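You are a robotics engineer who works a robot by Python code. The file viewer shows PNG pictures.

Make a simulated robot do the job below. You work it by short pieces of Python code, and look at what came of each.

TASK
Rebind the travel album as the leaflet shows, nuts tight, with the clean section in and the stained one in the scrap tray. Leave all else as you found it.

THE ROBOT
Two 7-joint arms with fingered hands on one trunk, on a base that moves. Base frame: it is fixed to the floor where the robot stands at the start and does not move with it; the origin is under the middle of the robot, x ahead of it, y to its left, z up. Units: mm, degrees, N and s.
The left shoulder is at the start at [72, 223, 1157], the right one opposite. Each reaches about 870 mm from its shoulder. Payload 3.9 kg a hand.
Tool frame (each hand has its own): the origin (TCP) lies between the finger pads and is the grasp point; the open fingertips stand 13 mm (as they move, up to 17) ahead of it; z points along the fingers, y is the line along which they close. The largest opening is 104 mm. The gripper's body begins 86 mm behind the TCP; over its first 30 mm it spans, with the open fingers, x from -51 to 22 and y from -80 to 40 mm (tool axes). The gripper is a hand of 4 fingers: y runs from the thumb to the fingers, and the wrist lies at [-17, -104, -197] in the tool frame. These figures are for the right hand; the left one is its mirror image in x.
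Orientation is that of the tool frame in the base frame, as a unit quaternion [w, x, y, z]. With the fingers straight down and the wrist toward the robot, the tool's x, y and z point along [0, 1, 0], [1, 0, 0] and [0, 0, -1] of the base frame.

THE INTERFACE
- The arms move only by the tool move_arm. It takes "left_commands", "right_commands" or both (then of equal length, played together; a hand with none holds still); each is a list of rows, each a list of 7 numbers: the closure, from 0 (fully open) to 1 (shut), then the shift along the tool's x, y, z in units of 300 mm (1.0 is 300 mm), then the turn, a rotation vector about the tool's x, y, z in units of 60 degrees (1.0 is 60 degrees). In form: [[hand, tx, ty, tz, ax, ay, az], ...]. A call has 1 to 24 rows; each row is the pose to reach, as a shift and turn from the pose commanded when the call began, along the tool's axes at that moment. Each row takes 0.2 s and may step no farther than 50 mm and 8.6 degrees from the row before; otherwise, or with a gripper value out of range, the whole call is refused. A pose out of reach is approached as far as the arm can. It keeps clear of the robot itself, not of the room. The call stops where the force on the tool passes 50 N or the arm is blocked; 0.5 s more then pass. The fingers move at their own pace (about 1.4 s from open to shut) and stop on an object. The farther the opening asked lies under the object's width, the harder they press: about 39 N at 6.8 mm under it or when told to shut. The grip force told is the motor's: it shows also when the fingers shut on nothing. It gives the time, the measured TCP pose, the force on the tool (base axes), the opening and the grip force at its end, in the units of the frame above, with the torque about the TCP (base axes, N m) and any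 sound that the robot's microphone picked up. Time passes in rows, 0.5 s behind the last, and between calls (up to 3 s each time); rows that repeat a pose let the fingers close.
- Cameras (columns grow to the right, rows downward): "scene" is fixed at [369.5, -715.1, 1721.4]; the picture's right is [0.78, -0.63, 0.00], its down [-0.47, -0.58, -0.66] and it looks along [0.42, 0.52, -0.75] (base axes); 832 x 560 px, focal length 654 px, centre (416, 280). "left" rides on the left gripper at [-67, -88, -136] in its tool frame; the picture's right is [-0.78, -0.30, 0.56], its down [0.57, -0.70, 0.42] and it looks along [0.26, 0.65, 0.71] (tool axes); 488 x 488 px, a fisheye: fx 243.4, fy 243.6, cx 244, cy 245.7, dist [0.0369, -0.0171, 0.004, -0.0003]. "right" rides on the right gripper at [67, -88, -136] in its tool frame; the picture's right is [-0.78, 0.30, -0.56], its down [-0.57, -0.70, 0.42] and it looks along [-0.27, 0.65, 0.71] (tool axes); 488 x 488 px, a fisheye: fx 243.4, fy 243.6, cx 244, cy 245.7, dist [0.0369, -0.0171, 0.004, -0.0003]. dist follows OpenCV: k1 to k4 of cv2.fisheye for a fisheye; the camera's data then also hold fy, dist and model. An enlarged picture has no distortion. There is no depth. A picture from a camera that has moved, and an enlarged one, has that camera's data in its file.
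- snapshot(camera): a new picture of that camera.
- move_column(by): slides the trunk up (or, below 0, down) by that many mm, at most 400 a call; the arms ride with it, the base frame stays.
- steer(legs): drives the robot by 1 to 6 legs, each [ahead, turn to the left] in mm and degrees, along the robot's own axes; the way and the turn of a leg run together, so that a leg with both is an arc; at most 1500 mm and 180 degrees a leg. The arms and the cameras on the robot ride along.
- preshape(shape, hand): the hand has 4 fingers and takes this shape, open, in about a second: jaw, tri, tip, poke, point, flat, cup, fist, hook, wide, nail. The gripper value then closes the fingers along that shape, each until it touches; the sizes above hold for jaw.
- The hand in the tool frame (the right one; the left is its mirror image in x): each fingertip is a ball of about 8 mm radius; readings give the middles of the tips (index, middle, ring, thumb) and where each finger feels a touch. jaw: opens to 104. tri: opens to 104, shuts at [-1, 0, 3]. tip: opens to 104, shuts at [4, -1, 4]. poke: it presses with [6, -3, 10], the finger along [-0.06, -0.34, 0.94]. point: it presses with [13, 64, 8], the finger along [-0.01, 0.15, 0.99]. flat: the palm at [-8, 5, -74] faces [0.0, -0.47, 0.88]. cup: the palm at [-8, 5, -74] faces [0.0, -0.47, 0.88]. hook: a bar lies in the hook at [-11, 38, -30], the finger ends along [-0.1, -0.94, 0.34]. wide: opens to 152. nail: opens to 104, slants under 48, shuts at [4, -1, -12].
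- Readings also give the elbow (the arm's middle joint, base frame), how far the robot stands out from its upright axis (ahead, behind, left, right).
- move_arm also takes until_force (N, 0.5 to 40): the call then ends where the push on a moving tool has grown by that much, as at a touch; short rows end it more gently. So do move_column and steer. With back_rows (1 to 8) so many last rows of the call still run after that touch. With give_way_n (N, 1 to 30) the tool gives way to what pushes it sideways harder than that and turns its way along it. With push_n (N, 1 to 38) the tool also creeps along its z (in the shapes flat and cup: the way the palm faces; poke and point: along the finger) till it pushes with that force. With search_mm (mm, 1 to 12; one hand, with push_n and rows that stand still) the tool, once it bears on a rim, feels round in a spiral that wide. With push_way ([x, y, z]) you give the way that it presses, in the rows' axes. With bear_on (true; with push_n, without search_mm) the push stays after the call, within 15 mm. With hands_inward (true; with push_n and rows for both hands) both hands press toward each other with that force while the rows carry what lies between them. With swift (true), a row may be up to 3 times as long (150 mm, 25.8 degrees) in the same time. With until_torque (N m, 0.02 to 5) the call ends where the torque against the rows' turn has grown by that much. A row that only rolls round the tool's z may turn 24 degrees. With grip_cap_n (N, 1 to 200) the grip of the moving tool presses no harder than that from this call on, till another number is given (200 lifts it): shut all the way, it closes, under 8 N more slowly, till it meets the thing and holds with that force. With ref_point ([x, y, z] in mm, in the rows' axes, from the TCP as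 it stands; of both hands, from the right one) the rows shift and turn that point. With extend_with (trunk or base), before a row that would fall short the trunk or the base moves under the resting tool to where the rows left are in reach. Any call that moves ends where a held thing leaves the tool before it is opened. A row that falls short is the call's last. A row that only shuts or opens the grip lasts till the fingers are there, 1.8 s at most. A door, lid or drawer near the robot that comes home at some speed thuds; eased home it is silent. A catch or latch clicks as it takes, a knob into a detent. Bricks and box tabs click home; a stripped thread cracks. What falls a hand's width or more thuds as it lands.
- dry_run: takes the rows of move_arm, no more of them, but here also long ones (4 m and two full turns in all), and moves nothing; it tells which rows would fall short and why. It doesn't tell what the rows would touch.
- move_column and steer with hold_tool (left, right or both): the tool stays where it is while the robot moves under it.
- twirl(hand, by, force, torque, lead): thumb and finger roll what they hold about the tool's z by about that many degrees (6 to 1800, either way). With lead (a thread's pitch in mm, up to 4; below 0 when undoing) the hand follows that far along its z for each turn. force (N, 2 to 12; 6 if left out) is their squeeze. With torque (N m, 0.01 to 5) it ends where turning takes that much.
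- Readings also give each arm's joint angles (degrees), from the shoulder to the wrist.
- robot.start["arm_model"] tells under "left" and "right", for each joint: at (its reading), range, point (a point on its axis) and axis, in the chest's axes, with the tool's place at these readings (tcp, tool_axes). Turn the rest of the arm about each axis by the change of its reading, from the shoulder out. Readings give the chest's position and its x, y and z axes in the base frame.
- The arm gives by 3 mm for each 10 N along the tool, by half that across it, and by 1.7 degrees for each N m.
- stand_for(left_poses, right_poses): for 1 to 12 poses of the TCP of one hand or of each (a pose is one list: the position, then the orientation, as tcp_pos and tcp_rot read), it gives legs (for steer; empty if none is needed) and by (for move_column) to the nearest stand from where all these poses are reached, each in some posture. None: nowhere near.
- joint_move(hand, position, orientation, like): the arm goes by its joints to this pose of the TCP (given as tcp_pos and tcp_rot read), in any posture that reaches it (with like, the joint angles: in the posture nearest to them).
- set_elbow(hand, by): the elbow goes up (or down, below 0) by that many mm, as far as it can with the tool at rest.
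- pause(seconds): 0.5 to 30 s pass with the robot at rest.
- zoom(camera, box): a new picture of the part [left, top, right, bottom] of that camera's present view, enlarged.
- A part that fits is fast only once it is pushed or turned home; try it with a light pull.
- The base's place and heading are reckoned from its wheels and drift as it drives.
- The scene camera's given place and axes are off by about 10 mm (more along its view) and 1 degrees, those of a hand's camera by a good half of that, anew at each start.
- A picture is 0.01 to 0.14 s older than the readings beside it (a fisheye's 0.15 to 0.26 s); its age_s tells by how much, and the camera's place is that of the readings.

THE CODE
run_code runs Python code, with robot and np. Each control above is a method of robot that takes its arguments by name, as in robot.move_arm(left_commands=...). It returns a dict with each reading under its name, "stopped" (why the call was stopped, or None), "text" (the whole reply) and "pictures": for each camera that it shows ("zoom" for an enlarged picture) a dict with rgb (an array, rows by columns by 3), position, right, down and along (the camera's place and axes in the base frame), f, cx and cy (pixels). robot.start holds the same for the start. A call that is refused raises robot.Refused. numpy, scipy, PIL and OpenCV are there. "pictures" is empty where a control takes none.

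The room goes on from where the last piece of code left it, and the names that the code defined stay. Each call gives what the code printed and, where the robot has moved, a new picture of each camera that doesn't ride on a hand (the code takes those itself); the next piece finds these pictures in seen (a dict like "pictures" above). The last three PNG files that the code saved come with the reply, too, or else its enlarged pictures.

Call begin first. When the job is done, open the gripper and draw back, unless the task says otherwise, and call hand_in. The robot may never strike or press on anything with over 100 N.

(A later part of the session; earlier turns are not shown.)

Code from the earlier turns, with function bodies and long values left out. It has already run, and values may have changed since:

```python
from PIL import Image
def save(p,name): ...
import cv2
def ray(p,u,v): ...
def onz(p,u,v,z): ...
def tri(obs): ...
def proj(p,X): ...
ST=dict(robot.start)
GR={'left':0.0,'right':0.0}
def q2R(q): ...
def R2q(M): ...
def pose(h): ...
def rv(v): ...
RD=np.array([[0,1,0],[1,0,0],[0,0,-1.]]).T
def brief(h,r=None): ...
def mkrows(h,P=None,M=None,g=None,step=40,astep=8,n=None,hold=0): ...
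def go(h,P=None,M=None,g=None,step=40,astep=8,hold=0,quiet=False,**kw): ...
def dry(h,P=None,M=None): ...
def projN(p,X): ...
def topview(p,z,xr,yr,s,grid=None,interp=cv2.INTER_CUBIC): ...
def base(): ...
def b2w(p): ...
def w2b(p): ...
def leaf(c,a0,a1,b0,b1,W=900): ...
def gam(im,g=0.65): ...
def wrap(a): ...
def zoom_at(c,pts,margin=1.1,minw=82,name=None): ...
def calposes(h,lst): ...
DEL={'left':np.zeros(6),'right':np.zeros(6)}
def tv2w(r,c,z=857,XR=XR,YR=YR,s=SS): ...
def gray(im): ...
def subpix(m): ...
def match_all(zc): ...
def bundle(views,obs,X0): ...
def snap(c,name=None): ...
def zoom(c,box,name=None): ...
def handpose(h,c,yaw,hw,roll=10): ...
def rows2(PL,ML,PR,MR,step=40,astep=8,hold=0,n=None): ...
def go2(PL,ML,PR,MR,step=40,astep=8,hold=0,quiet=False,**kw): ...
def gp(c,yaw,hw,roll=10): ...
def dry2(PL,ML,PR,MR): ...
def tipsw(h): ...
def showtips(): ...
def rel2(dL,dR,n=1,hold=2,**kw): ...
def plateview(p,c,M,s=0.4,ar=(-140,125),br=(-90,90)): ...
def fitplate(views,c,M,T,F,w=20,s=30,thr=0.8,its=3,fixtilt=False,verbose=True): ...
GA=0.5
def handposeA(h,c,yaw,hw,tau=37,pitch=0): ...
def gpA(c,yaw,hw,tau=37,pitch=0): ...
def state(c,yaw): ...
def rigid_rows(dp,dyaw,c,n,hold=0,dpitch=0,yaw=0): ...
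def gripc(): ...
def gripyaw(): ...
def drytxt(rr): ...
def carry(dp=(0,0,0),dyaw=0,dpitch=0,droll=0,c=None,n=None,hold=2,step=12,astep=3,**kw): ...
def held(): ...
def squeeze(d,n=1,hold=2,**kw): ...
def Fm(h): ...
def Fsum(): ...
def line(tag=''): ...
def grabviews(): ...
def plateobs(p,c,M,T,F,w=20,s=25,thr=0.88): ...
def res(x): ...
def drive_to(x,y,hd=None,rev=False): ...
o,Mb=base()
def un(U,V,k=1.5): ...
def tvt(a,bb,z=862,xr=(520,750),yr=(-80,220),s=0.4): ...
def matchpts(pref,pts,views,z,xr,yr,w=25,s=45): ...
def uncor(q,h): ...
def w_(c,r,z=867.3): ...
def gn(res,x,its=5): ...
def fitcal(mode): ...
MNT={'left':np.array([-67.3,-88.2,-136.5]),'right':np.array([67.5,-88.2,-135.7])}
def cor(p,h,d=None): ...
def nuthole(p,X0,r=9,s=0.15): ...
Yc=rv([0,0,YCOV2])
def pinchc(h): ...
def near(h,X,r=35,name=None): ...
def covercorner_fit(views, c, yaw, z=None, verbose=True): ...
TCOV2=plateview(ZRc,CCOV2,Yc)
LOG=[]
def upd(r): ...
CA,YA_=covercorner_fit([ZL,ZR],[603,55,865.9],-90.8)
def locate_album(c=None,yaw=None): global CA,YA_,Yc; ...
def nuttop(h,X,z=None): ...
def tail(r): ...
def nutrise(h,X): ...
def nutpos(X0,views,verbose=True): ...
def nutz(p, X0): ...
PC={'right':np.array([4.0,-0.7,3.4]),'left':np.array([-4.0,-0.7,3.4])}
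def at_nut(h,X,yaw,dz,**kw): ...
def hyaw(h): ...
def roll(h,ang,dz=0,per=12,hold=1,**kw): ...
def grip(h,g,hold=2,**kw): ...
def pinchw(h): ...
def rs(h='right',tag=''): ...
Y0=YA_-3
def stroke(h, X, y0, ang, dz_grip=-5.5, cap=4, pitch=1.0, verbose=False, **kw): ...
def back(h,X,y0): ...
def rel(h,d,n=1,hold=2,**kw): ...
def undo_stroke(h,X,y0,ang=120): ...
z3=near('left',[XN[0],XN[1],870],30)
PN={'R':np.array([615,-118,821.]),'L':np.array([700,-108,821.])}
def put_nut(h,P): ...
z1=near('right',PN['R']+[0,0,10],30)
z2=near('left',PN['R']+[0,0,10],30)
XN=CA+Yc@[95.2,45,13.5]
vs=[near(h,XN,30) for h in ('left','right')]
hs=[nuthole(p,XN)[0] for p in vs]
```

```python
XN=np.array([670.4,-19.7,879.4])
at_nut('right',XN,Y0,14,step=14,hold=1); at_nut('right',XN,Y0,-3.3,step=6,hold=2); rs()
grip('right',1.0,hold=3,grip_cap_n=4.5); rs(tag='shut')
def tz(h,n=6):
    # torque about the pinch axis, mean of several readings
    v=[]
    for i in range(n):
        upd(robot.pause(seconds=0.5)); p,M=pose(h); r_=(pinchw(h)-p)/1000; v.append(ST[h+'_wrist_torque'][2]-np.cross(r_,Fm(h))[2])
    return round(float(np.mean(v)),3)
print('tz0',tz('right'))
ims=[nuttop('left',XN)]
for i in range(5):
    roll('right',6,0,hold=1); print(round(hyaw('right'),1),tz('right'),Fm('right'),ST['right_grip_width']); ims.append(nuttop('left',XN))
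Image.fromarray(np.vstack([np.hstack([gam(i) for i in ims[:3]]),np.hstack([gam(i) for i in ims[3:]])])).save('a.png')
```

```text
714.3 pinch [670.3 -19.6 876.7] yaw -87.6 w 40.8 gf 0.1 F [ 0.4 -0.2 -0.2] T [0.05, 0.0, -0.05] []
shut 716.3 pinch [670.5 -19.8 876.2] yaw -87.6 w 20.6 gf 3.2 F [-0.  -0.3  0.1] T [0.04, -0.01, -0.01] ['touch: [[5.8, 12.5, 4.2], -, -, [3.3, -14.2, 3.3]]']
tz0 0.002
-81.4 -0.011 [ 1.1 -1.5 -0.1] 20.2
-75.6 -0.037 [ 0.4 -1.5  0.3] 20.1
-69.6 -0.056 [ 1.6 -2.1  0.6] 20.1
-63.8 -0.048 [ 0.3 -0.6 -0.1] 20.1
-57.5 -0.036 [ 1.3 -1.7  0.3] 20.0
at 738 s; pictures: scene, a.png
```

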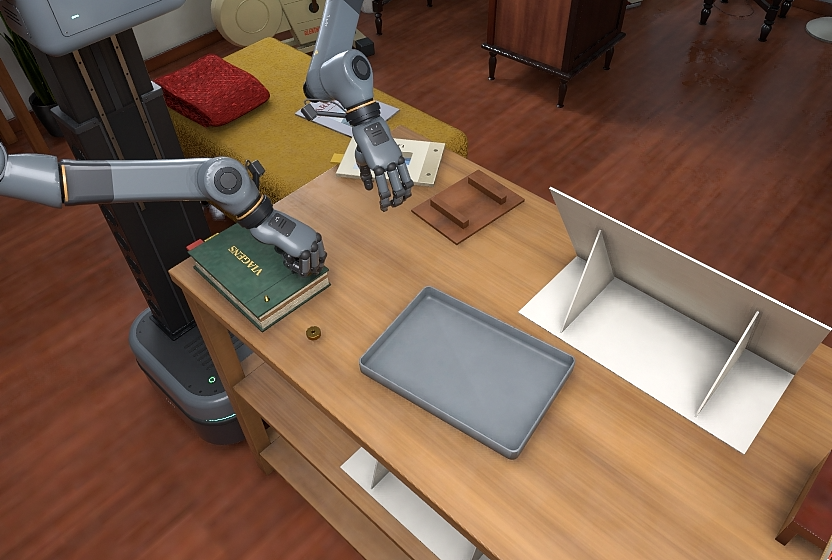

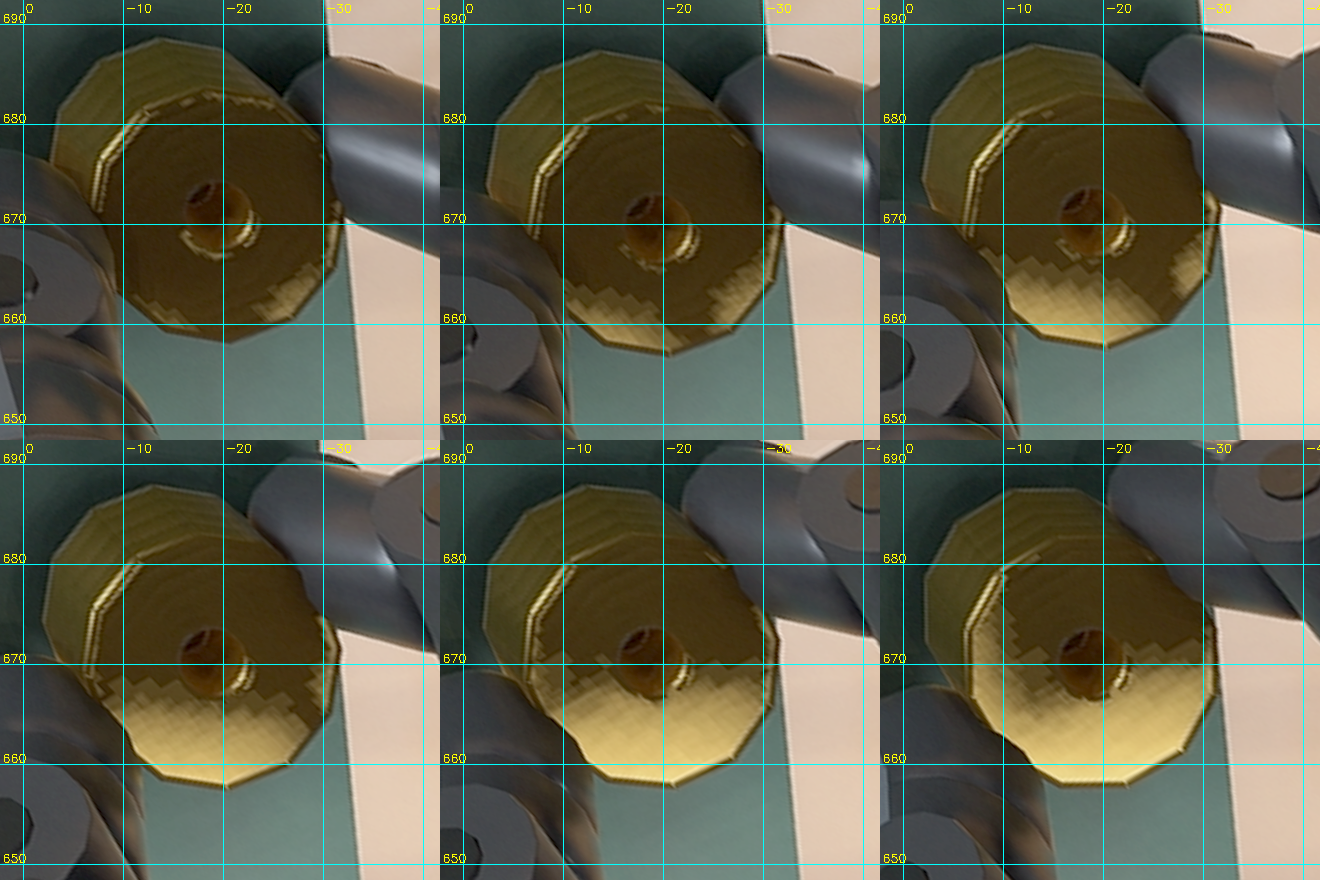

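```python
roll('right',90,0.25,hold=2); rs(); grip('right',0.62,hold=1); turned=100
for i in range(11):
    top=879.4+turned/360; X=np.array([XN[0],XN[1],top])
    r=stroke('right',X,Y0,120,dz_grip=max(-5.5,876.2-top),verbose=(i%3==2))
    if r is False: break
    turned+=120
XN[2]=879.4+turned/360
back('right',XN,Y0); p=near('left',XN,30,name='z.png'); print(turned,XN,nutz(p,XN))
```

```text
740.1 pinch [670.9 -19.6 875.3] yaw 32.5 w 16.7 gf 3.0 F [ 1.8 -0.2  0.3] T [0.0, -0.02, 0.03] ['touch: [[6.0, 10.7, 5.2], -, -, [2.6, -13.0, 2.5]]']
 768.1 pinch [669.  -19.9 877.4] yaw 32.4 w 23.6 gf 4.1 F [0.7 1.8 0.1] T [0.0, 0.0, -0.03] ['touch: [[8.0, 11.4, 4.4], -, -, [-0.5, -12.9, 4.0]]']
 776.9 pinch [672.  -21.  876.2] yaw 32.4 w 20.0 gf 4.2 F [ 3.7 -2.   1.7] T [0.01, -0.03, -0.01] ['touch: [[8.3, 11.4, 5.4], -, -, [2.4, -12.7, 2.1]]']
 787.3 pinch [667.3 -24.1 876.5] yaw 32.6 w 16.7 gf 3.9 F [2.9 0.5 1.1] T [0.02, -0.06, -0.06] ['touch: [[9.1, 7.3, 5.1], -, -, [2.8, -14.8, 2.4]]']
   !! STOP 796.2 stopped in row 9 (right hand): the held thing left the tool; the commanded pose is now the measured one
 796.2 pinch [664.6 -18.6 875.3] yaw -3.9 w 17.5 gf 4.1 F [-0.9  1.3  0.2] T [0.01, -0.03, -0.04] ['touch: [-, -, -, [-1.7, -11.8, 2.6]]']
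 804.7 pinch [671.4 -14.4 875.8] yaw 32.1 w 24.3 gf 4.1 F [-3.2  2.1  0.7] T [-0.04, -0.03, -0.06] ['touch: [-, -, -, [-2.8, -10.3, 2.4]]']
bad grip
 811.9 pinch [666.5 -19.8 875.4] yaw -87.7 w 0.0 gf 4.0 F [ 2.  -0.5  1.3] T [0.05, -0.02, 0.02] []
940 [670.4 -19.7 882. ] [669.9 -19.2 882.7]
at 813 s; pictures: scene, z.png
```

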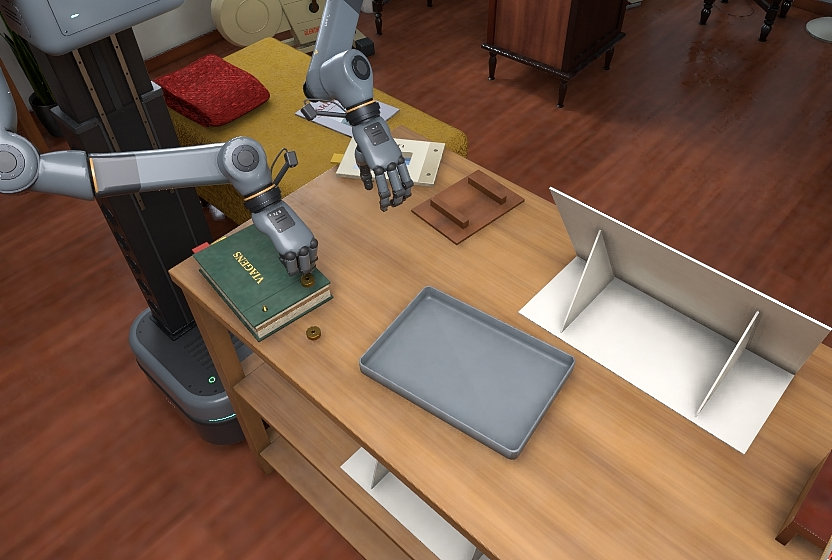

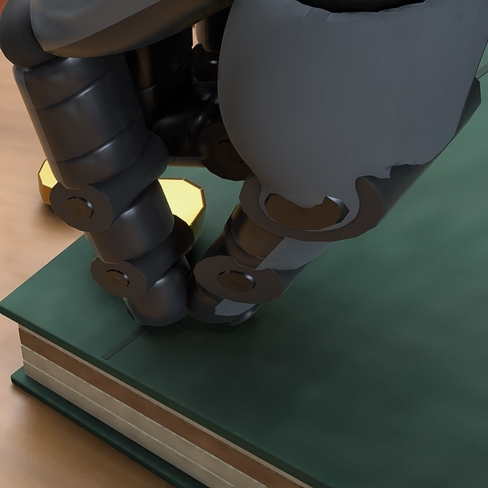

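```python
rel('right',[0,0,45],n=5,hold=1); grip('right',0.62,hold=1)
L=snap('left');R=snap('right')
Image.fromarray(np.hstack([topview(p,865.9,(480,750),(-100,240),0.5,50) for p in (L,R)])).save('a.png')
z3=zoom('scene',[215,255,345,345],'z.png')
for l in LOG[-75:]:
    if 'right_tcp_pos' in l: print(l['t'],l['right_tcp_pos'],l['right_grip_width'],l['right_wrist_force'],l.get('right_touch'))
```

```text
722.0 [665.6, -22.2, 880.1] 20.2 [1.5, -0.5, -0.3] [[6.6, 11.4, 4.4], None, None, [2.1, -12.9, 2.5]]
722.5 [665.6, -22.2, 880.1] 20.2 [1.0, -1.4, 0.6] [[6.2, 10.3, 5.4], None, None, [2.0, -12.3, 1.9]]
723.0 [665.6, -22.2, 880.1] 20.2 [0.7, -1.0, -0.2] [[5.4, 11.1, 4.6], None, None, [1.6, -13.1, 2.6]]
723.6 [665.8, -22.3, 879.6] 20.5 [-0.1, -0.4, 1.4] [[7.4, 11.2, 3.9], None, None, [1.8, -12.9, 1.7]]
724.1 [666.0, -22.3, 879.6] 20.1 [0.8, -1.4, 0.2] [[7.3, 11.0, 4.1], None, None, [1.7, -12.8, 2.1]]
724.6 [666.2, -22.3, 879.6] 20.1 [0.3, -1.4, 0.7] [[7.2, 10.9, 3.4], None, None, [0.6, -13.2, 1.6]]
725.1 [666.2, -22.2, 879.6] 20.1 [0.4, -2.1, 0.9] [[6.9, 10.6, 4.1], None, None, [1.2, -13.8, 1.9]]
725.6 [666.2, -22.2, 879.6] 20.1 [-0.5, -0.2, 0.5] [[7.4, 10.5, 4.2], None, None, [0.4, -13.0, 1.6]]
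726.1 [666.2, -22.2, 879.6] 20.1 [0.6, -1.3, -0.1] [[6.8, 11.6, 3.7], None, None, [0.9, -12.9, 2.0]]
726.6 [666.2, -22.2, 879.6] 20.1 [0.2, -1.1, 1.1] [[7.3, 10.6, 3.7], None, None, [1.3, -13.1, 2.7]]
727.2 [666.2, -22.9, 878.3] 20.1 [1.5, -1.5, 0.6] [[6.9, 11.1, 4.4], None, None, [1.7, -13.2, 1.2]]
727.7 [666.1, -22.9, 878.2] 20.1 [1.6, -1.4, 0.5] [[6.7, 11.5, 3.9], None, None, [1.7, -13.2, 1.6]]
728.2 [666.1, -22.8, 878.2] 20.1 [1.7, -2.2, 0.5] [[6.6, 11.2, 3.3], None, None, [0.3, -13.0, 1.5]]
728.7 [666.1, -22.8, 878.2] 20.1 [1.3, -2.6, 0.8] [[7.2, 11.6, 4.3], None, None, [0.9, -13.0, 2.2]]
729.2 [666.1, -22.8, 878.2] 20.1 [2.2, -1.6, 0.6] [[6.8, 11.3, 4.2], None, None, [2.0, -12.7, 2.2]]
729.8 [666.1, -22.8, 878.2] 20.1 [0.6, -1.9, 0.5] [[7.4, 10.5, 3.9], None, None, [0.6, -12.3, 2.4]]
730.3 [666.1, -22.8, 878.2] 20.1 [1.2, -2.0, -0.8] [[7.4, 10.6, 3.3], None, None, [0.8, -13.1, 2.4]]
730.9 [666.2, -23.4, 878.5] 20.1 [-0.2, -1.1, -0.4] [[8.1, 10.9, 4.0], None, None, [1.1, -13.1, 2.1]]
731.4 [666.9, -22.7, 879.4] 20.1 [0.2, -0.6, 0.6] [[8.3, 10.7, 4.0], None, None, [1.1, -13.5, 2.0]]
731.9 [667.0, -22.7, 879.4] 20.1 [-0.1, 0.2, 0.4] [[7.3, 11.3, 4.5], None, None, [0.7, -13.0, 2.3]]
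732.4 [667.0, -22.7, 879.5] 20.1 [0.3, -1.9, 0.4] [[7.7, 11.4, 3.9], None, None, [0.8, -13.4, 4.1]]
733.0 [667.0, -22.7, 879.5] 20.1 [0.3, -1.6, 0.3] [[8.4, 11.0, 3.7], None, None, [1.6, -12.9, 2.8]]
733.5 [667.0, -22.7, 879.5] 20.1 [0.6, -1.1, 0.0] [[8.4, 10.6, 4.5], None, None, [0.8, -13.0, 3.4]]
734.0 [667.0, -22.7, 879.5] 20.1 [0.8, -1.0, -0.7] [[7.6, 11.0, 3.8], None, None, [0.9, -13.3, 3.2]]
734.7 [667.2, -23.1, 879.3] 20.0 [0.9, -1.7, 0.1] [[7.9, 11.0, 4.3], None, None, [-0.3, -12.8, 2.9]]
735.2 [667.2, -23.1, 879.2] 20.0 [1.0, -1.1, -0.6] [[7.9, 10.9, 4.1], None, None, [0.1, -13.0, 2.5]]
735.7 [667.2, -23.1, 879.2] 20.0 [1.6, -2.8, -0.1] [[7.7, 11.1, 4.0], None, None, [-0.3, -13.7, 3.4]]
736.2 [667.2, -23.1, 879.2] 20.0 [1.1, -1.4, 0.4] [[8.2, 11.5, 4.1], None, None, [0.1, -13.1, 2.5]]
736.8 [667.2, -23.1, 879.2] 20.0 [1.6, -2.2, 0.4] [[7.9, 11.1, 4.2], None, None, [0.0, -13.3, 3.0]]
737.3 [667.1, -23.1, 879.2] 20.0 [1.5, -2.1, -0.1] [[8.1, 10.3, 4.2], None, None, [0.3, -12.6, 2.9]]
737.8 [667.1, -23.1, 879.2] 20.0 [1.3, -2.1, -0.3] [[8.4, 11.1, 4.6], None, None, [0.1, -12.8, 3.1]]
740.1 [673.3, -22.4, 879.7] 16.7 [1.7, 1.0, -0.4] [[6.0, 10.7, 5.2], None, None, [2.6, -13.0, 2.5]]
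741.8 [673.2, -22.7, 879.6] 40.9 [-0.1, 0.3, 0.3] None
744.0 [666.9, -20.3, 878.7] 40.9 [-0.4, 0.5, -0.7] None
744.5 [665.4, -20.8, 880.9] 40.9 [0.3, 0.4, -0.4] None
746.8 [665.2, -20.8, 880.6] 19.8 [0.1, -0.6, -0.5] [[7.2, 9.9, 3.8], None, None, [1.0, -13.8, 3.0]]
749.6 [672.6, -22.6, 880.1] 20.2 [0.3, 1.8, -0.3] [[7.6, 10.4, 4.2], None, None, [-0.6, -13.4, 2.9]]
751.1 [672.5, -22.7, 880.1] 38.9 [0.4, -0.2, -0.8] None
753.4 [666.1, -20.8, 880.9] 38.8 [-0.3, -0.4, -0.9] None
754.1 [666.1, -20.4, 879.2] 38.8 [-0.1, 0.5, -0.7] None
755.9 [666.5, -20.1, 879.2] 20.8 [0.6, 1.4, 0.7] [[5.8, 13.0, 5.2], None, None, [-0.5, -13.4, 3.1]]
758.5 [674.4, -23.2, 879.4] 22.4 [0.9, 0.4, 1.1] [[7.9, 10.9, 4.2], None, None, [0.0, -12.2, 2.2]]
760.1 [673.9, -23.0, 879.2] 40.4 [0.4, 0.1, -0.3] None
762.5 [666.3, -21.0, 880.7] 40.6 [1.1, -0.5, 0.2] None
763.3 [665.1, -20.2, 879.2] 40.6 [-1.3, 0.9, -0.6] [None, None, None, [3.5, -31.6, 12.8]]
765.4 [665.6, -20.3, 879.4] 24.0 [0.9, -1.0, 0.6] [[6.3, 11.2, 4.1], None, None, [0.8, -16.9, 5.2]]
768.1 [672.3, -22.8, 880.2] 23.6 [2.4, 0.6, -1.2] [[8.0, 11.4, 4.4], None, None, [-0.5, -12.9, 4.0]]
769.4 [671.9, -22.8, 879.8] 41.3 [0.4, 0.7, -0.3] None
771.6 [667.3, -19.7, 880.3] 40.6 [0.6, -0.7, 0.2] None
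772.2 [665.9, -20.3, 878.8] 40.6 [-1.1, -0.8, -0.2] None
774.2 [665.8, -20.3, 879.2] 21.9 [-0.2, 0.3, 0.7] [[8.2, 12.0, 6.1], None, None, [1.7, -15.8, 3.0]]
776.9 [675.0, -23.3, 879.4] 20.0 [3.6, -2.3, 0.1] [[8.3, 11.4, 5.4], None, None, [2.4, -12.7, 2.1]]
779.3 [675.3, -23.2, 879.3] 41.0 [0.1, 0.7, -0.2] None
781.5 [665.3, -20.0, 878.4] 40.7 [0.9, -0.3, -0.2] None
782.2 [666.2, -23.1, 879.6] 40.7 [0.3, 0.0, -0.4] None
784.6 [666.6, -23.2, 879.7] 18.3 [0.3, -1.4, 0.4] [[4.7, 7.4, 3.7], None, None, [1.3, -16.7, 3.2]]
787.3 [673.2, -24.4, 879.8] 16.7 [3.2, -0.3, 1.5] [[9.1, 7.3, 5.1], None, None, [2.8, -14.8, 2.4]]
788.9 [672.0, -24.0, 879.6] 41.4 [0.0, 0.0, 0.2] None
791.3 [666.7, -22.1, 880.8] 41.1 [-0.1, 1.1, -0.3] None
791.9 [665.5, -19.6, 880.9] 41.1 [0.0, -0.1, -0.2] None
794.0 [666.0, -19.1, 880.9] 19.2 [0.5, 0.8, 0.2] [[5.4, 9.5, 4.6], None, None, [-0.9, -14.4, 3.1]]
796.2 [667.2, -23.6, 877.8] 17.5 [-0.9, 1.3, 0.2] [None, None, None, [-1.7, -11.8, 2.6]]
797.9 [669.0, -24.3, 878.9] 40.1 [-0.3, -0.5, 2.5] [[14.0, 30.1, 12.3], None, None, None]
799.7 [667.4, -19.2, 879.5] 40.8 [4.0, -0.8, 2.3] [[9.0, 26.5, 8.2], None, None, None]
800.4 [665.1, -22.1, 879.8] 41.5 [3.4, -1.1, 2.5] [[7.0, 23.8, 5.7], None, None, [4.3, -33.2, 12.6]]
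801.7 [663.5, -21.4, 880.4] 33.6 [1.8, 1.2, 3.7] [[6.2, 25.3, 4.2], None, None, [4.3, -23.4, 15.2]]
804.7 [667.9, -23.2, 878.5] 24.3 [-2.2, 2.1, 0.3] [None, None, None, [-2.8, -10.3, 2.4]]
806.2 [670.8, -24.6, 878.0] 41.3 [-0.2, -0.1, 1.6] [[13.6, 28.6, 13.3], None, None, [2.1, -33.0, 13.0]]
808.7 [665.6, -20.9, 879.6] 40.8 [3.5, -0.4, 2.0] [[7.2, 27.4, 6.6], None, None, [4.0, -31.8, 13.4]]
809.2 [665.5, -21.0, 879.8] 39.3 [3.6, -1.4, 0.5] [[4.8, 27.0, 6.2], None, None, None]
811.9 [663.6, -21.6, 878.9] 0.0 [-0.4, -0.1, 0.2] None
812.3 [663.8, -21.6, 878.9] 0.0 [0.7, -0.7, 1.6] None
813.2 [667.0, -21.6, 879.0] 0.0 [0.6, 0.4, -0.6] None
814.5 [665.8, -20.6, 924.8] 0.0 [-0.9, 0.0, 0.2] None
815.9 [666.0, -20.6, 924.5] 37.7 [-0.9, 0.6, 0.9] None
at 816 s; pictures: scene, a.png, z.png
```

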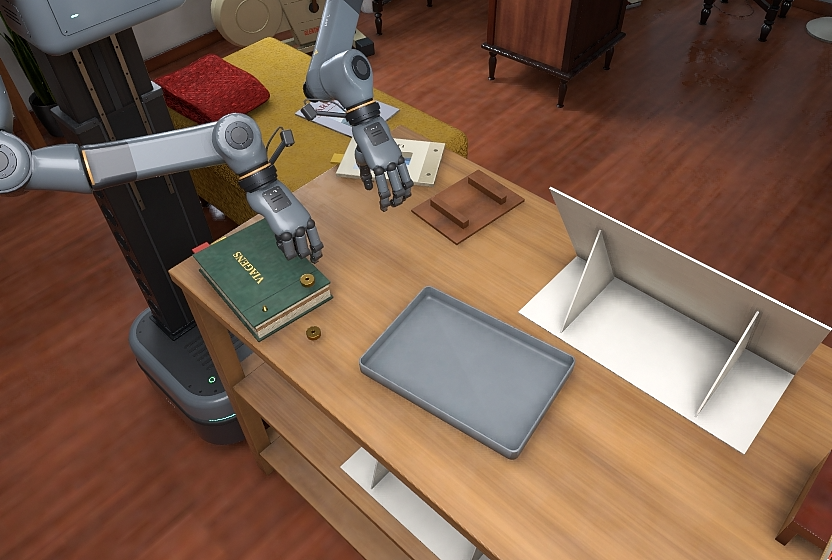

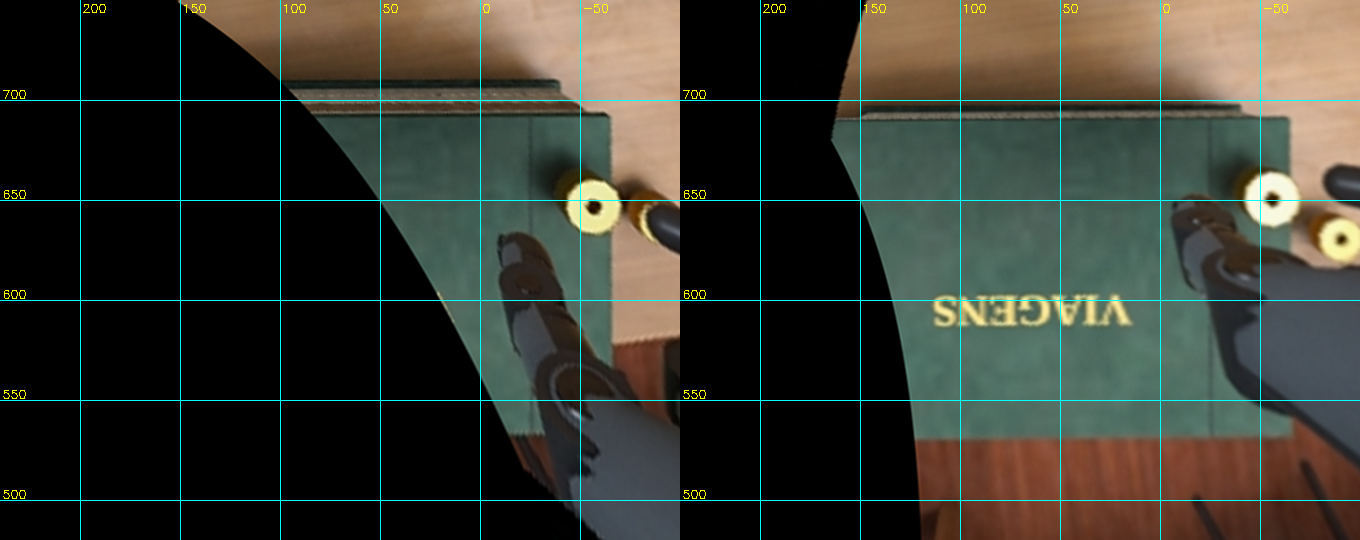

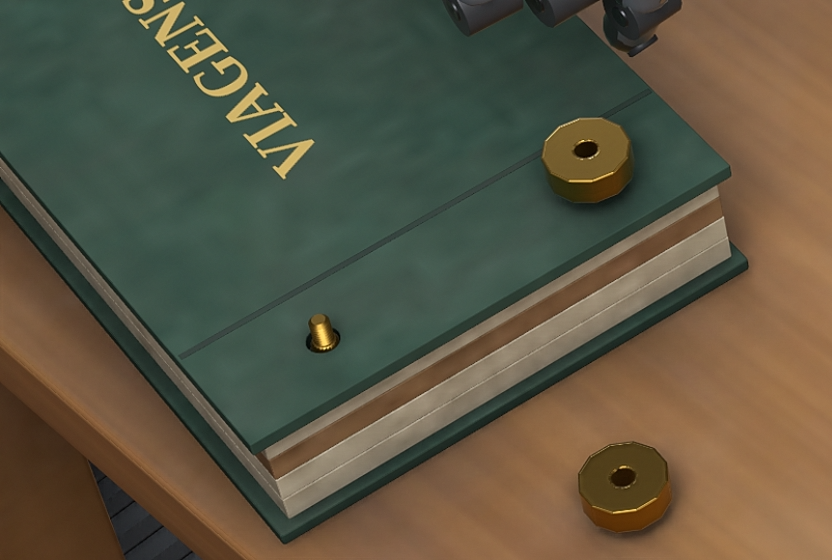

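```python
def handrel(q,h):
    q=dict(q); t,M=q['tcp']; q['position']=t+M@(MNT[h]+DEL[h][:3]); return q
def see_nut(h,X):
    p=handrel(near(h,X,26),h); Xs,rad=nuthole(p,X); return Xs,rad,p
def pc_w(h): p,M=pose(h); return p+M@PC[h]
def centre_on(h,X,zball,tol=0.8,its=3):
    for i in range(its):
        Xs,rad,p=see_nut(h,X)
        if not(2.6<rad<4.8) or np.linalg.norm(Xs-X)>6: print('nut not clear',Xs,rad); save(p,'bad.png'); return None
        X=Xs; d=np.array([X[0],X[1],zball])-pc_w(h)
        if np.linalg.norm(d[:2])<tol and -0.6<d[2]<0.7: break
        rel(h,d*0.85,hold=2)
    return X
def stroke2(h,X,y0,ang,zball,cap=4,pitch=1.0,release=True,**kw):
    e=wrap(y0-hyaw(h))
    if abs(e)>2: roll(h,e,per=14,hold=2)
    Xs=centre_on(h,X,zball)
    if Xs is None: return None
    grip(h,1.0,hold=3,grip_cap_n=cap); w=ST[h+'_grip_width']
    if w<12: print('bad grip'); rs(h); return None
    r=roll(h,ang,pitch*ang/360,hold=3,**kw); f=Fm(h)
    print('stroke',ST['t'],'nut',Xs,'w',w,ST[h+'_grip_width'],'F',f,'Tz',ST[h+'_wrist_torque'][2],'pinch',pinchw(h))
    if r['stopped'] and 'until_torque' not in kw: return None
    if release: grip(h,0.62,hold=1)
    return Xs
XN=np.array([656.5,-45,882.0])
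Xs,rad,p=see_nut('right',XN); print(Xs,rad,nutz(near('left',Xs,30),Xs)); XN=Xs
at_nut('right',XN,Y0,30,hold=1); at_nut('right',XN,Y0,13,hold=2); XN=centre_on('right',XN,XN[2]+13); rel('right',[0,0,-16.5],n=3,hold=2); rs()
for i in range(3):
    Xs=stroke2('right',XN,Y0,120,max(XN[2]-5,877.8))
    if Xs is None: break
    XN=Xs+[0,0,0.33]
```

```text
[655.7 -44.3 882. ] 3.8329244613647457 [657.2 -45.8 880.3]
 820.9 pinch [658.2 -44.7 880.1] yaw -87.6 w 37.7 gf 0.1 F [0.3 0.1 0. ] T [-0.02, 0.01, -0.01] []
nut not clear [653.3 -44.5 882. ] 9.542167282104492
at 821 s; pictures: scene, bad.png
```

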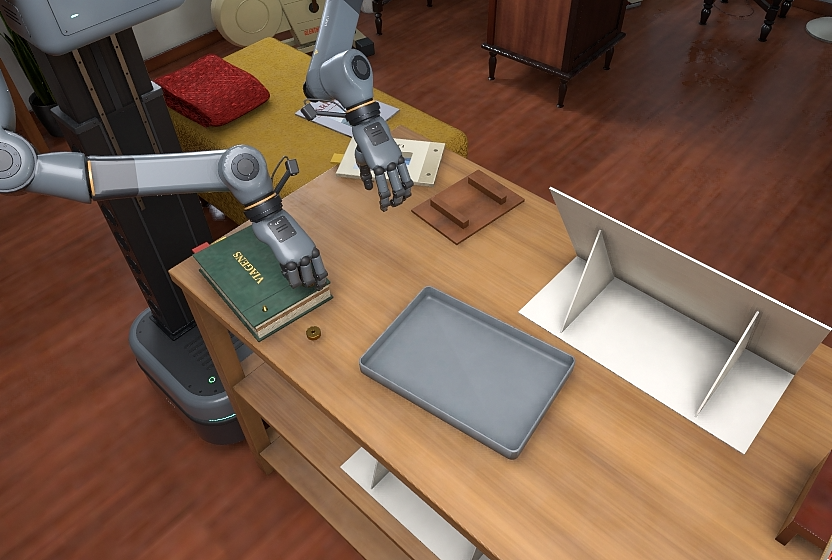

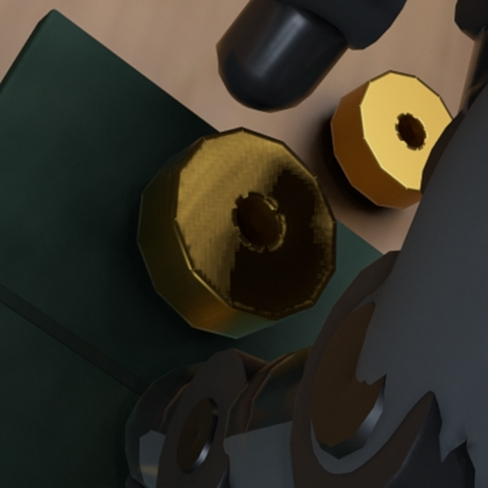

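```python
from scipy.ndimage import map_coordinates
def nutfit(p,X0,search=4.0,draw=False,R=12.7):
    s=0.15; r=20; X0=np.array(X0,float)
    im=topview(p,X0[2],(X0[0]-r,X0[0]+r),(X0[1]-r,X0[1]+r),s)
    g=np.sqrt(cv2.GaussianBlur(im.astype(np.float32),(0,0),1.2)+4)
    gx=cv2.Sobel(g,cv2.CV_32F,1,0); gy=cv2.Sobel(g,cv2.CV_32F,0,1); c0=r/s
    def model(ph):
        P=[];N=[]
        for k in range(12):
            a0=np.radians(ph+30*k); a1=a0+np.radians(30); v0=R*np.array([np.cos(a0),np.sin(a0)]); v1=R*np.array([np.cos(a1),np.sin(a1)])
            for t in np.linspace(0.08,0.92,6): P.append(v0+(v1-v0)*t); N.append([np.cos((a0+a1)/2),np.sin((a0+a1)/2)])
        for a in np.linspace(0,2*np.pi,30,endpoint=False): P.append([3.5*np.cos(a),3.5*np.sin(a)]); N.append([np.cos(a),np.sin(a)])
        return np.array(P)/s,np.array(N)
    n=int(search/s); best=(-1,)
    for ph in np.arange(0,30,2.5):
        P,N=model(ph); acc=np.zeros((2*n+1,2*n+1))
        for (px,py),(nx,ny) in zip(P,N):
            x0=int(round(c0+px)); y0=int(round(c0+py)); sl=(slice(y0-n,y0+n+1),slice(x0-n,x0+n+1))
            acc+=np.minimum(np.linalg.norm(gx[sl]*nx+gy[sl]*ny,axis=-1),5)
        acc=cv2.GaussianBlur(acc,(0,0),1.0); k=np.unravel_index(acc.argmax(),acc.shape)
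        if acc[k]>best[0]: best=(acc[k],ph,k[1]-n,k[0]-n)
    sc,ph,dx,dy=best; X=np.array([X0[0]-dy*s,X0[1]-dx*s,X0[2]])
    if draw:
        im=cv2.resize(gam(im),None,fx=2,fy=2); 
        for px,py in model(ph)[0]: cv2.circle(im,(int(2*(c0+dx+px)),int(2*(c0+dy+py))),1,(255,0,0),-1)
        return X,sc/102,ph,im
    return X,sc/102,ph
def see_nut(h,X):
    p=handrel(near(h,X,26),h); Xs,sc,ph=nutfit(p,X); return Xs,sc,p
def centre_on(h,X,zball,tol=0.8,its=3):
    for i in range(its):
        Xs,sc,p=see_nut(h,X)
        if sc<1.8 or np.linalg.norm(Xs-X)>3.9: print('nut not clear',Xs,sc); save(p,'bad.png'); return None
        X=Xs; d=np.array([X[0],X[1],zball])-pc_w(h)
        if np.linalg.norm(d[:2])<tol and -0.6<d[2]<0.7: break
        rel(h,d*0.85,hold=2)
    return X
o1=nutfit(handrel(near('right',XN,26),'right'),XN,draw=True); o2=nutfit(near('left',XN,26),XN,draw=True); print(o1[:3],o2[:3])
Image.fromarray(np.hstack([o1[3],o2[3]])).save('a.png')
```

```text
(array([656.7, -45.7, 882. ]), np.float64(4.444884083547066), np.float64(25.0)) (array([657.9, -44.9, 882. ]), np.float64(4.161852465226568), np.float64(25.0))
at 821 s; pictures: a.png
```

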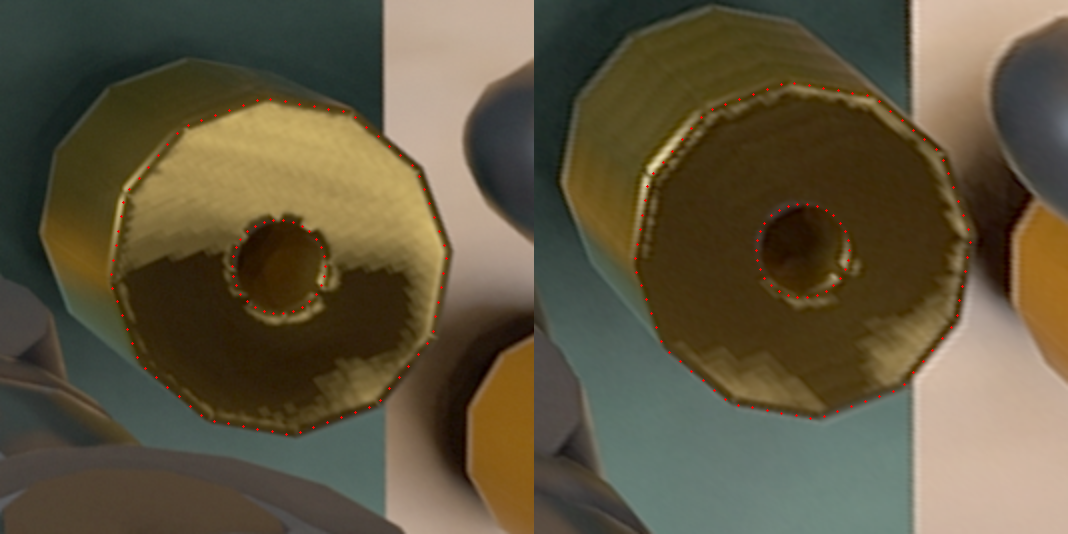

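```python
XN=np.array([656.9,-45.4,881.6])
for i in range(7):
    Xs=stroke2('right',XN,Y0,120,max(XN[2]-5,877.8))
    if Xs is None: break
    XN=Xs+[0,0,0.33]
print(XN)
```

```text
stroke 827.7 nut [656.1 -44.4 881.6] w 18.3 17.9 F [ 1.3  0.4 -0.1] Tz 0.01 pinch [656.6 -46.9 875.1]
stroke 838.4 nut [656.9 -45.9 881.9] w 22.3 21.5 F [-0.6  0.2  0.2] Tz -0.01 pinch [656.9 -46.6 877.9]
stroke 850.4 nut [657.6 -44.2 882.3] w 22.3 18.7 F [-1.7 -0.2  0.1] Tz 0.0 pinch [656.1 -44.9 879.7]
stroke 859.9 nut [656.9 -44.5 882.6] w 20.6 20.8 F [ 0.2 -0.3  0. ] Tz -0.01 pinch [655.9 -44.6 879.1]
stroke 870.1 nut [657.9 -44.8 882.9] w 20.8 20.4 F [-0.9  1.2 -0.1] Tz -0.06 pinch [655.8 -45.4 876.9]
stroke 881.1 nut [656.1 -45.6 883.3] w 20.1 18.0 F [0.4 1.1 0.1] Tz -0.01 pinch [656.2 -46.3 879.6]
stroke 890.9 nut [655.2 -45.4 883.6] w 21.1 23.1 F [-0.9  0.1  0.1] Tz 0.01 pinch [655.3 -44.9 879.1]
[655.2 -45.4 883.9]
at 892 s; pictures: scene, 918_zoom.png, 925_zoom.png, 928_zoom.png
```

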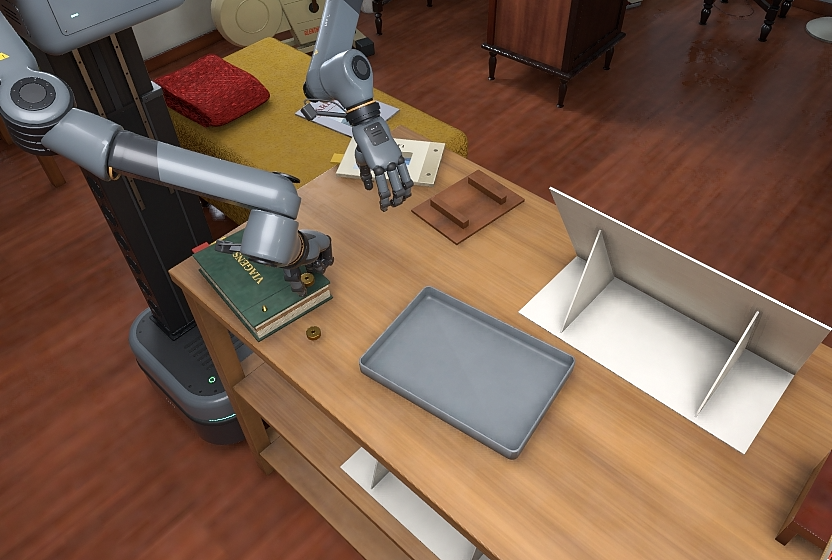

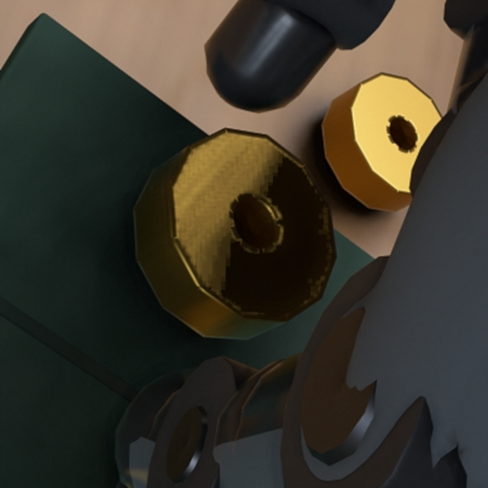

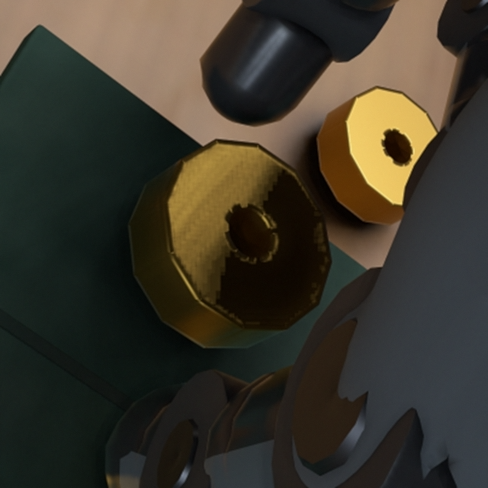

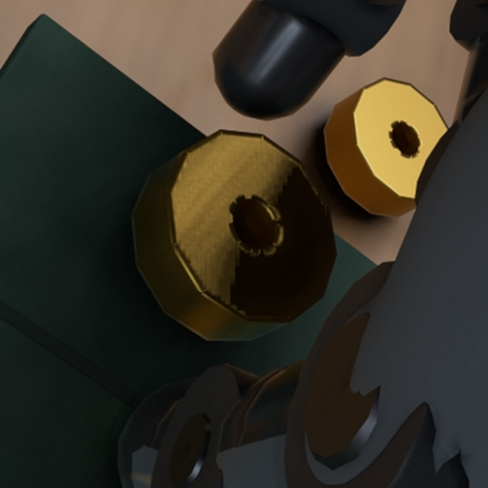

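```python
for i in range(5):
    Xs=stroke2('right',XN,Y0,120,XN[2]-5,release=False)
    if Xs is None: break
    rel('right',[0,0,3.0],n=2,hold=5); f=Fm('right'); print('  pull',f)
    if f[2]>-1.3:
        rel('right',[0,0,2.0],n=1,hold=5); f=Fm('right'); print('  pull2',f)
        if f[2]>-1.5: print('free'); break
        grip('right',0.62,hold=1); rel('right',[0,0,-5],hold=0)
    else: grip('right',0.62,hold=1); rel('right',[0,0,-3],hold=0)
    XN=Xs+[0,0,0.33]
rs(); zoom('scene',[250,245,350,315],'z.png');
```

```text
stroke 901.2 nut [656.8 -44.8 883.9] w 18.3 18.3 F [-2.2 -0.7  0.1] Tz -0.02 pinch [656.1 -45.9 878.3]
  pull [-0.9 -1.9 -2.7]
stroke 912.0 nut [655.2 -43.9 884.2] w 19.6 19.2 F [-1.7  0.8 -0. ] Tz 0.03 pinch [655.3 -45.4 877.9]
  pull [-0.4 -0.1 -0.2]
  pull2 [-0.1  0.  -0.4]
free
 915.0 pinch [655.2 -44.4 883.2] yaw 32.1 w 17.6 gf 3.9 F [-0.1  0.  -0.4] T [-0.01, 0.02, 0.02] ['touch: [[7.1, 10.2, 4.8], -, -, [1.6, -12.0, 2.8]]']
at 915 s; pictures: scene, z.png
```

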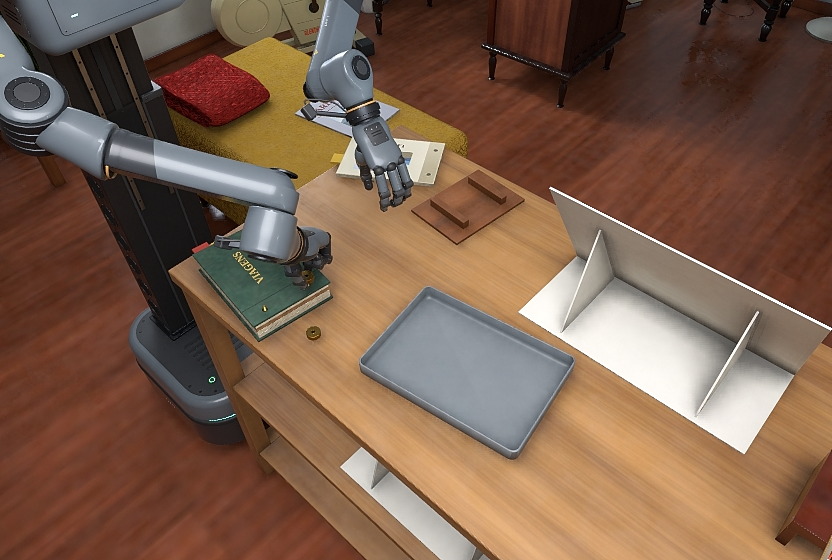

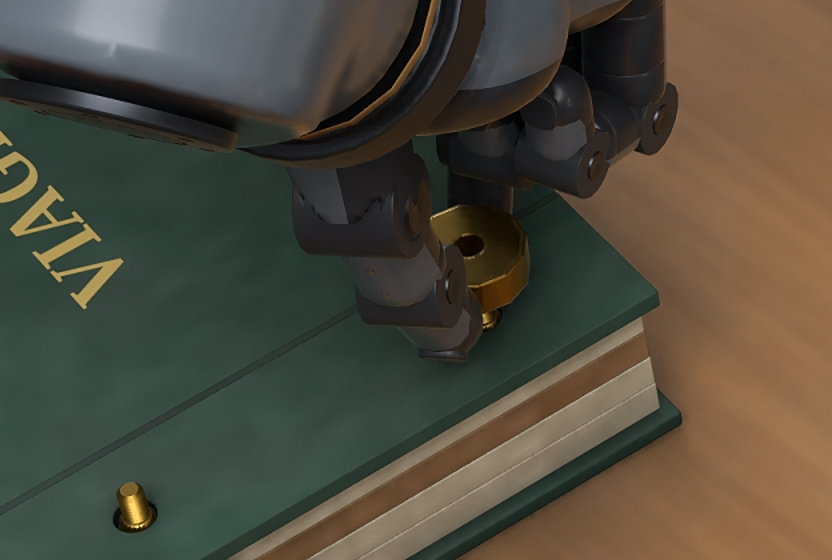

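```python
rel('right',[0,0,8],n=4,hold=1); rel('right',[0,0,25],n=3,hold=0); roll('right',wrap(Y0-hyaw('right')),per=10,hold=2); rs()
z1=near('right',pinchw('right'),30)
PN['L']=np.array([695,-122,820.]); put_nut('right',PN['L'])
z2=near('right',PN['L']+[0,0,10],30)
rel('right',[0,0,70],n=3,hold=0)
Image.fromarray(np.hstack([gam(z['rgb']) for z in (z1,z2)])).save('a.png')
```

```text
920.2 pinch [655.6 -44.  917.2] yaw -87.6 w 19.1 gf 3.9 F [-0.5 -0.  -0.4] T [0.01, -0.03, 0.0] ['touch: [[6.2, 11.0, 4.0], -, -, [1.1, -12.1, 3.4]]']
 923.8 pinch [ 694.9 -122.3  837.3] yaw -87.5 w 19.1 gf 3.8 F [ 0.2 -0.3 -0.5] T [-0.02, -0.03, 0.0] ['touch: [[6.7, 9.8, 4.0], -, -, [2.1, -12.2, 2.7]]']
down 929.7 pinch [ 695.9 -122.8  828.3] yaw -87.5 w 21.0 gf 4.2 F [-0.4 -0.3  2.2] T [0.02, 0.01, 0.03] ['touch: [[8.4, 12.3, 5.6], -, -, [2.8, -13.7, 3.9]]']
open 932.4 pinch [ 695.9 -122.4  827.7] yaw -87.6 w 41.9 gf 0.1 F [-0.1 -0.2  2.2] T [0.01, -0.03, 0.02] ['touch: [[13.3, 27.4, 12.9], -, -, [4.1, -34.0, 12.4]]']
at 935 s; pictures: scene, a.png
```

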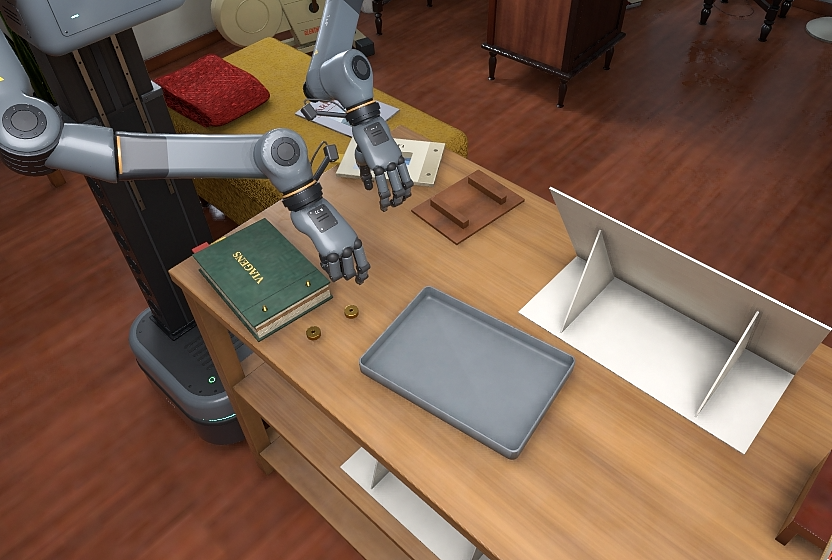

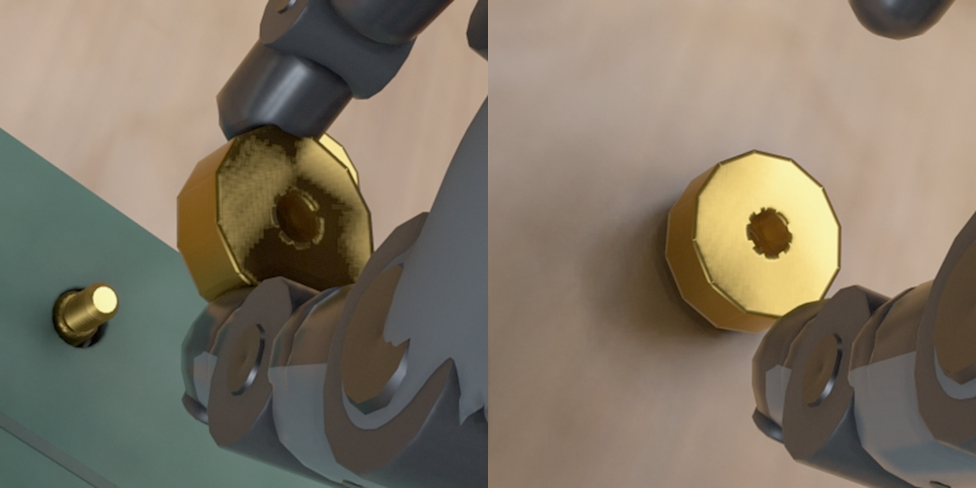

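```python
go2(b2w([420,120,965]),Mb@RD,b2w([420,-140,965]),Mb@RD,hold=3,quiet=True)
for h in ('left','right'): GR[h]=GA; upd(robot.preshape(shape='jaw',hand=h))
rel2([0,0,0],[0,0,0],hold=3,grip_cap_n=200)
Z=locate_album(np.array([611,50,865.9]),-89.6)
g=gpA(CA+[0,0,60],YA_,105); print(dry2(*g)); go2(*g,hold=1,quiet=True)
go2(*gpA(CA+[0,0,-22],YA_,86),step=15,hold=2,quiet=True); state(CA+[0,0,-22],YA_); print(tipsw('left')[3],tipsw('right')[3])
```

```text
cover [610.4  50.9 865.9] -89.56 12 0.47
every row is in reach
  left [22.5 93.1  1.1] [ 1.4 92.4 -1. ] [-19.6  92.8   1.5] F [-0.3 -0.3  0. ] T [0.01, -0.0, 0.0] y [33.1, 34.2, 33.4, -34.7] gf 0.0
  right [ 22.2 -91.1   0.3] [  1.3 -90.3  -2.1] [-19.7 -92.2   0.2] F [0.  0.3 0. ] T [0.0, 0.01, 0.01] y [32.7, 33.6, 33.8, -35.0] gf 0.1
[649.6  37.4 886.3] [573.3  37.4 885.2]
at 946 s; pictures: scene, 980_zoom.png, 982_zoom.png
```

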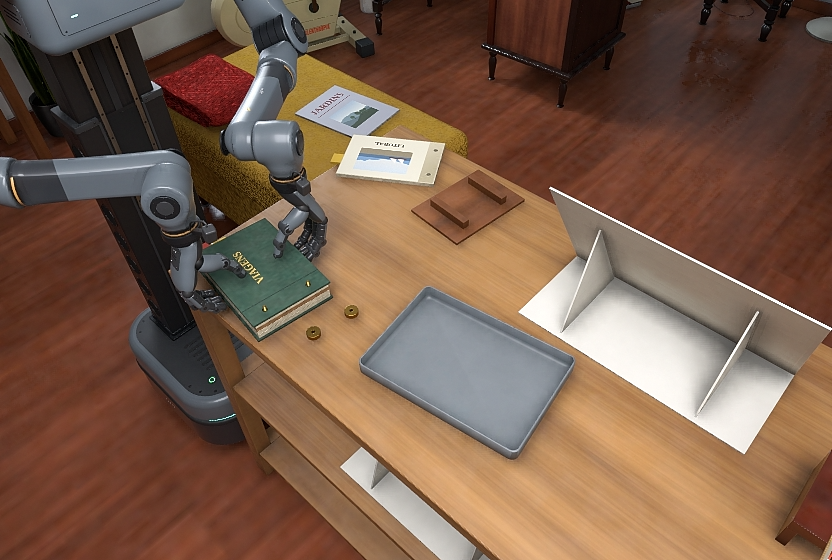

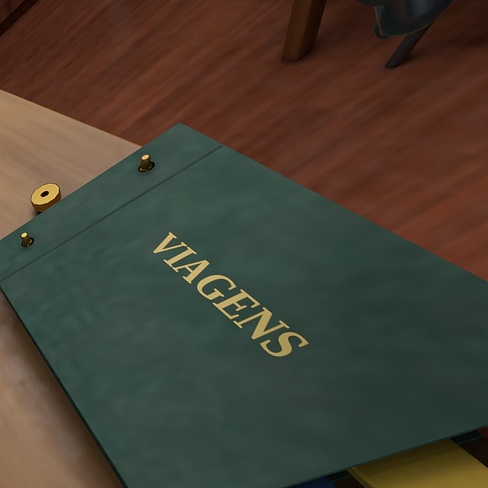

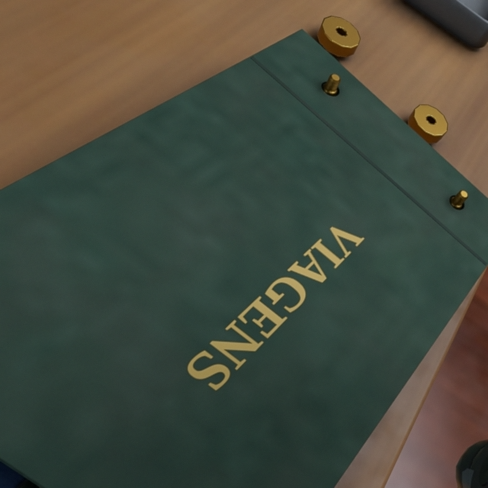

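```python
def squeeze_to(F,first=0,step=1.5,nmax=8):
    if first: squeeze(first,n=max(1,int(first/2.5)),hold=3)
    for i in range(nmax):
        s=Fsum()[1]
        if s>F-0.8: break
        squeeze(min(step if s<1 else 3,max(0.8,(F-s)/1.6)),hold=4)
    line('squeezed')
squeeze_to(8,first=9)
carry(dp=np.array([620,74,865.9])-CA,dyaw=8.0,c=CA,n=14,hold=3); line()
squeeze(-5,n=3); squeeze(-8,n=2); rel2([0,0,45],[0,0,45],n=4,hold=3)
Z=locate_album(np.array([619,73,865.9]),-82.3)
Image.fromarray(np.hstack([plateview(p,CA,Yc) for p in Z]+[TCOV2])).save('b.png')
```

```text
squeezed grip [611.   49.8 845.9] Fsum [-0.8  2.2  1. ] sq 7.7 fz 0.4 0.6  
 grip [619.5  70.3 844.2] Fsum [ 3.3 -0.5 -0.2] sq 8.9 fz 0.6 -0.8  
cover [617.8  67.5 865.9] -83.66 8 0.41
at 959 s; pictures: scene, b.png
```

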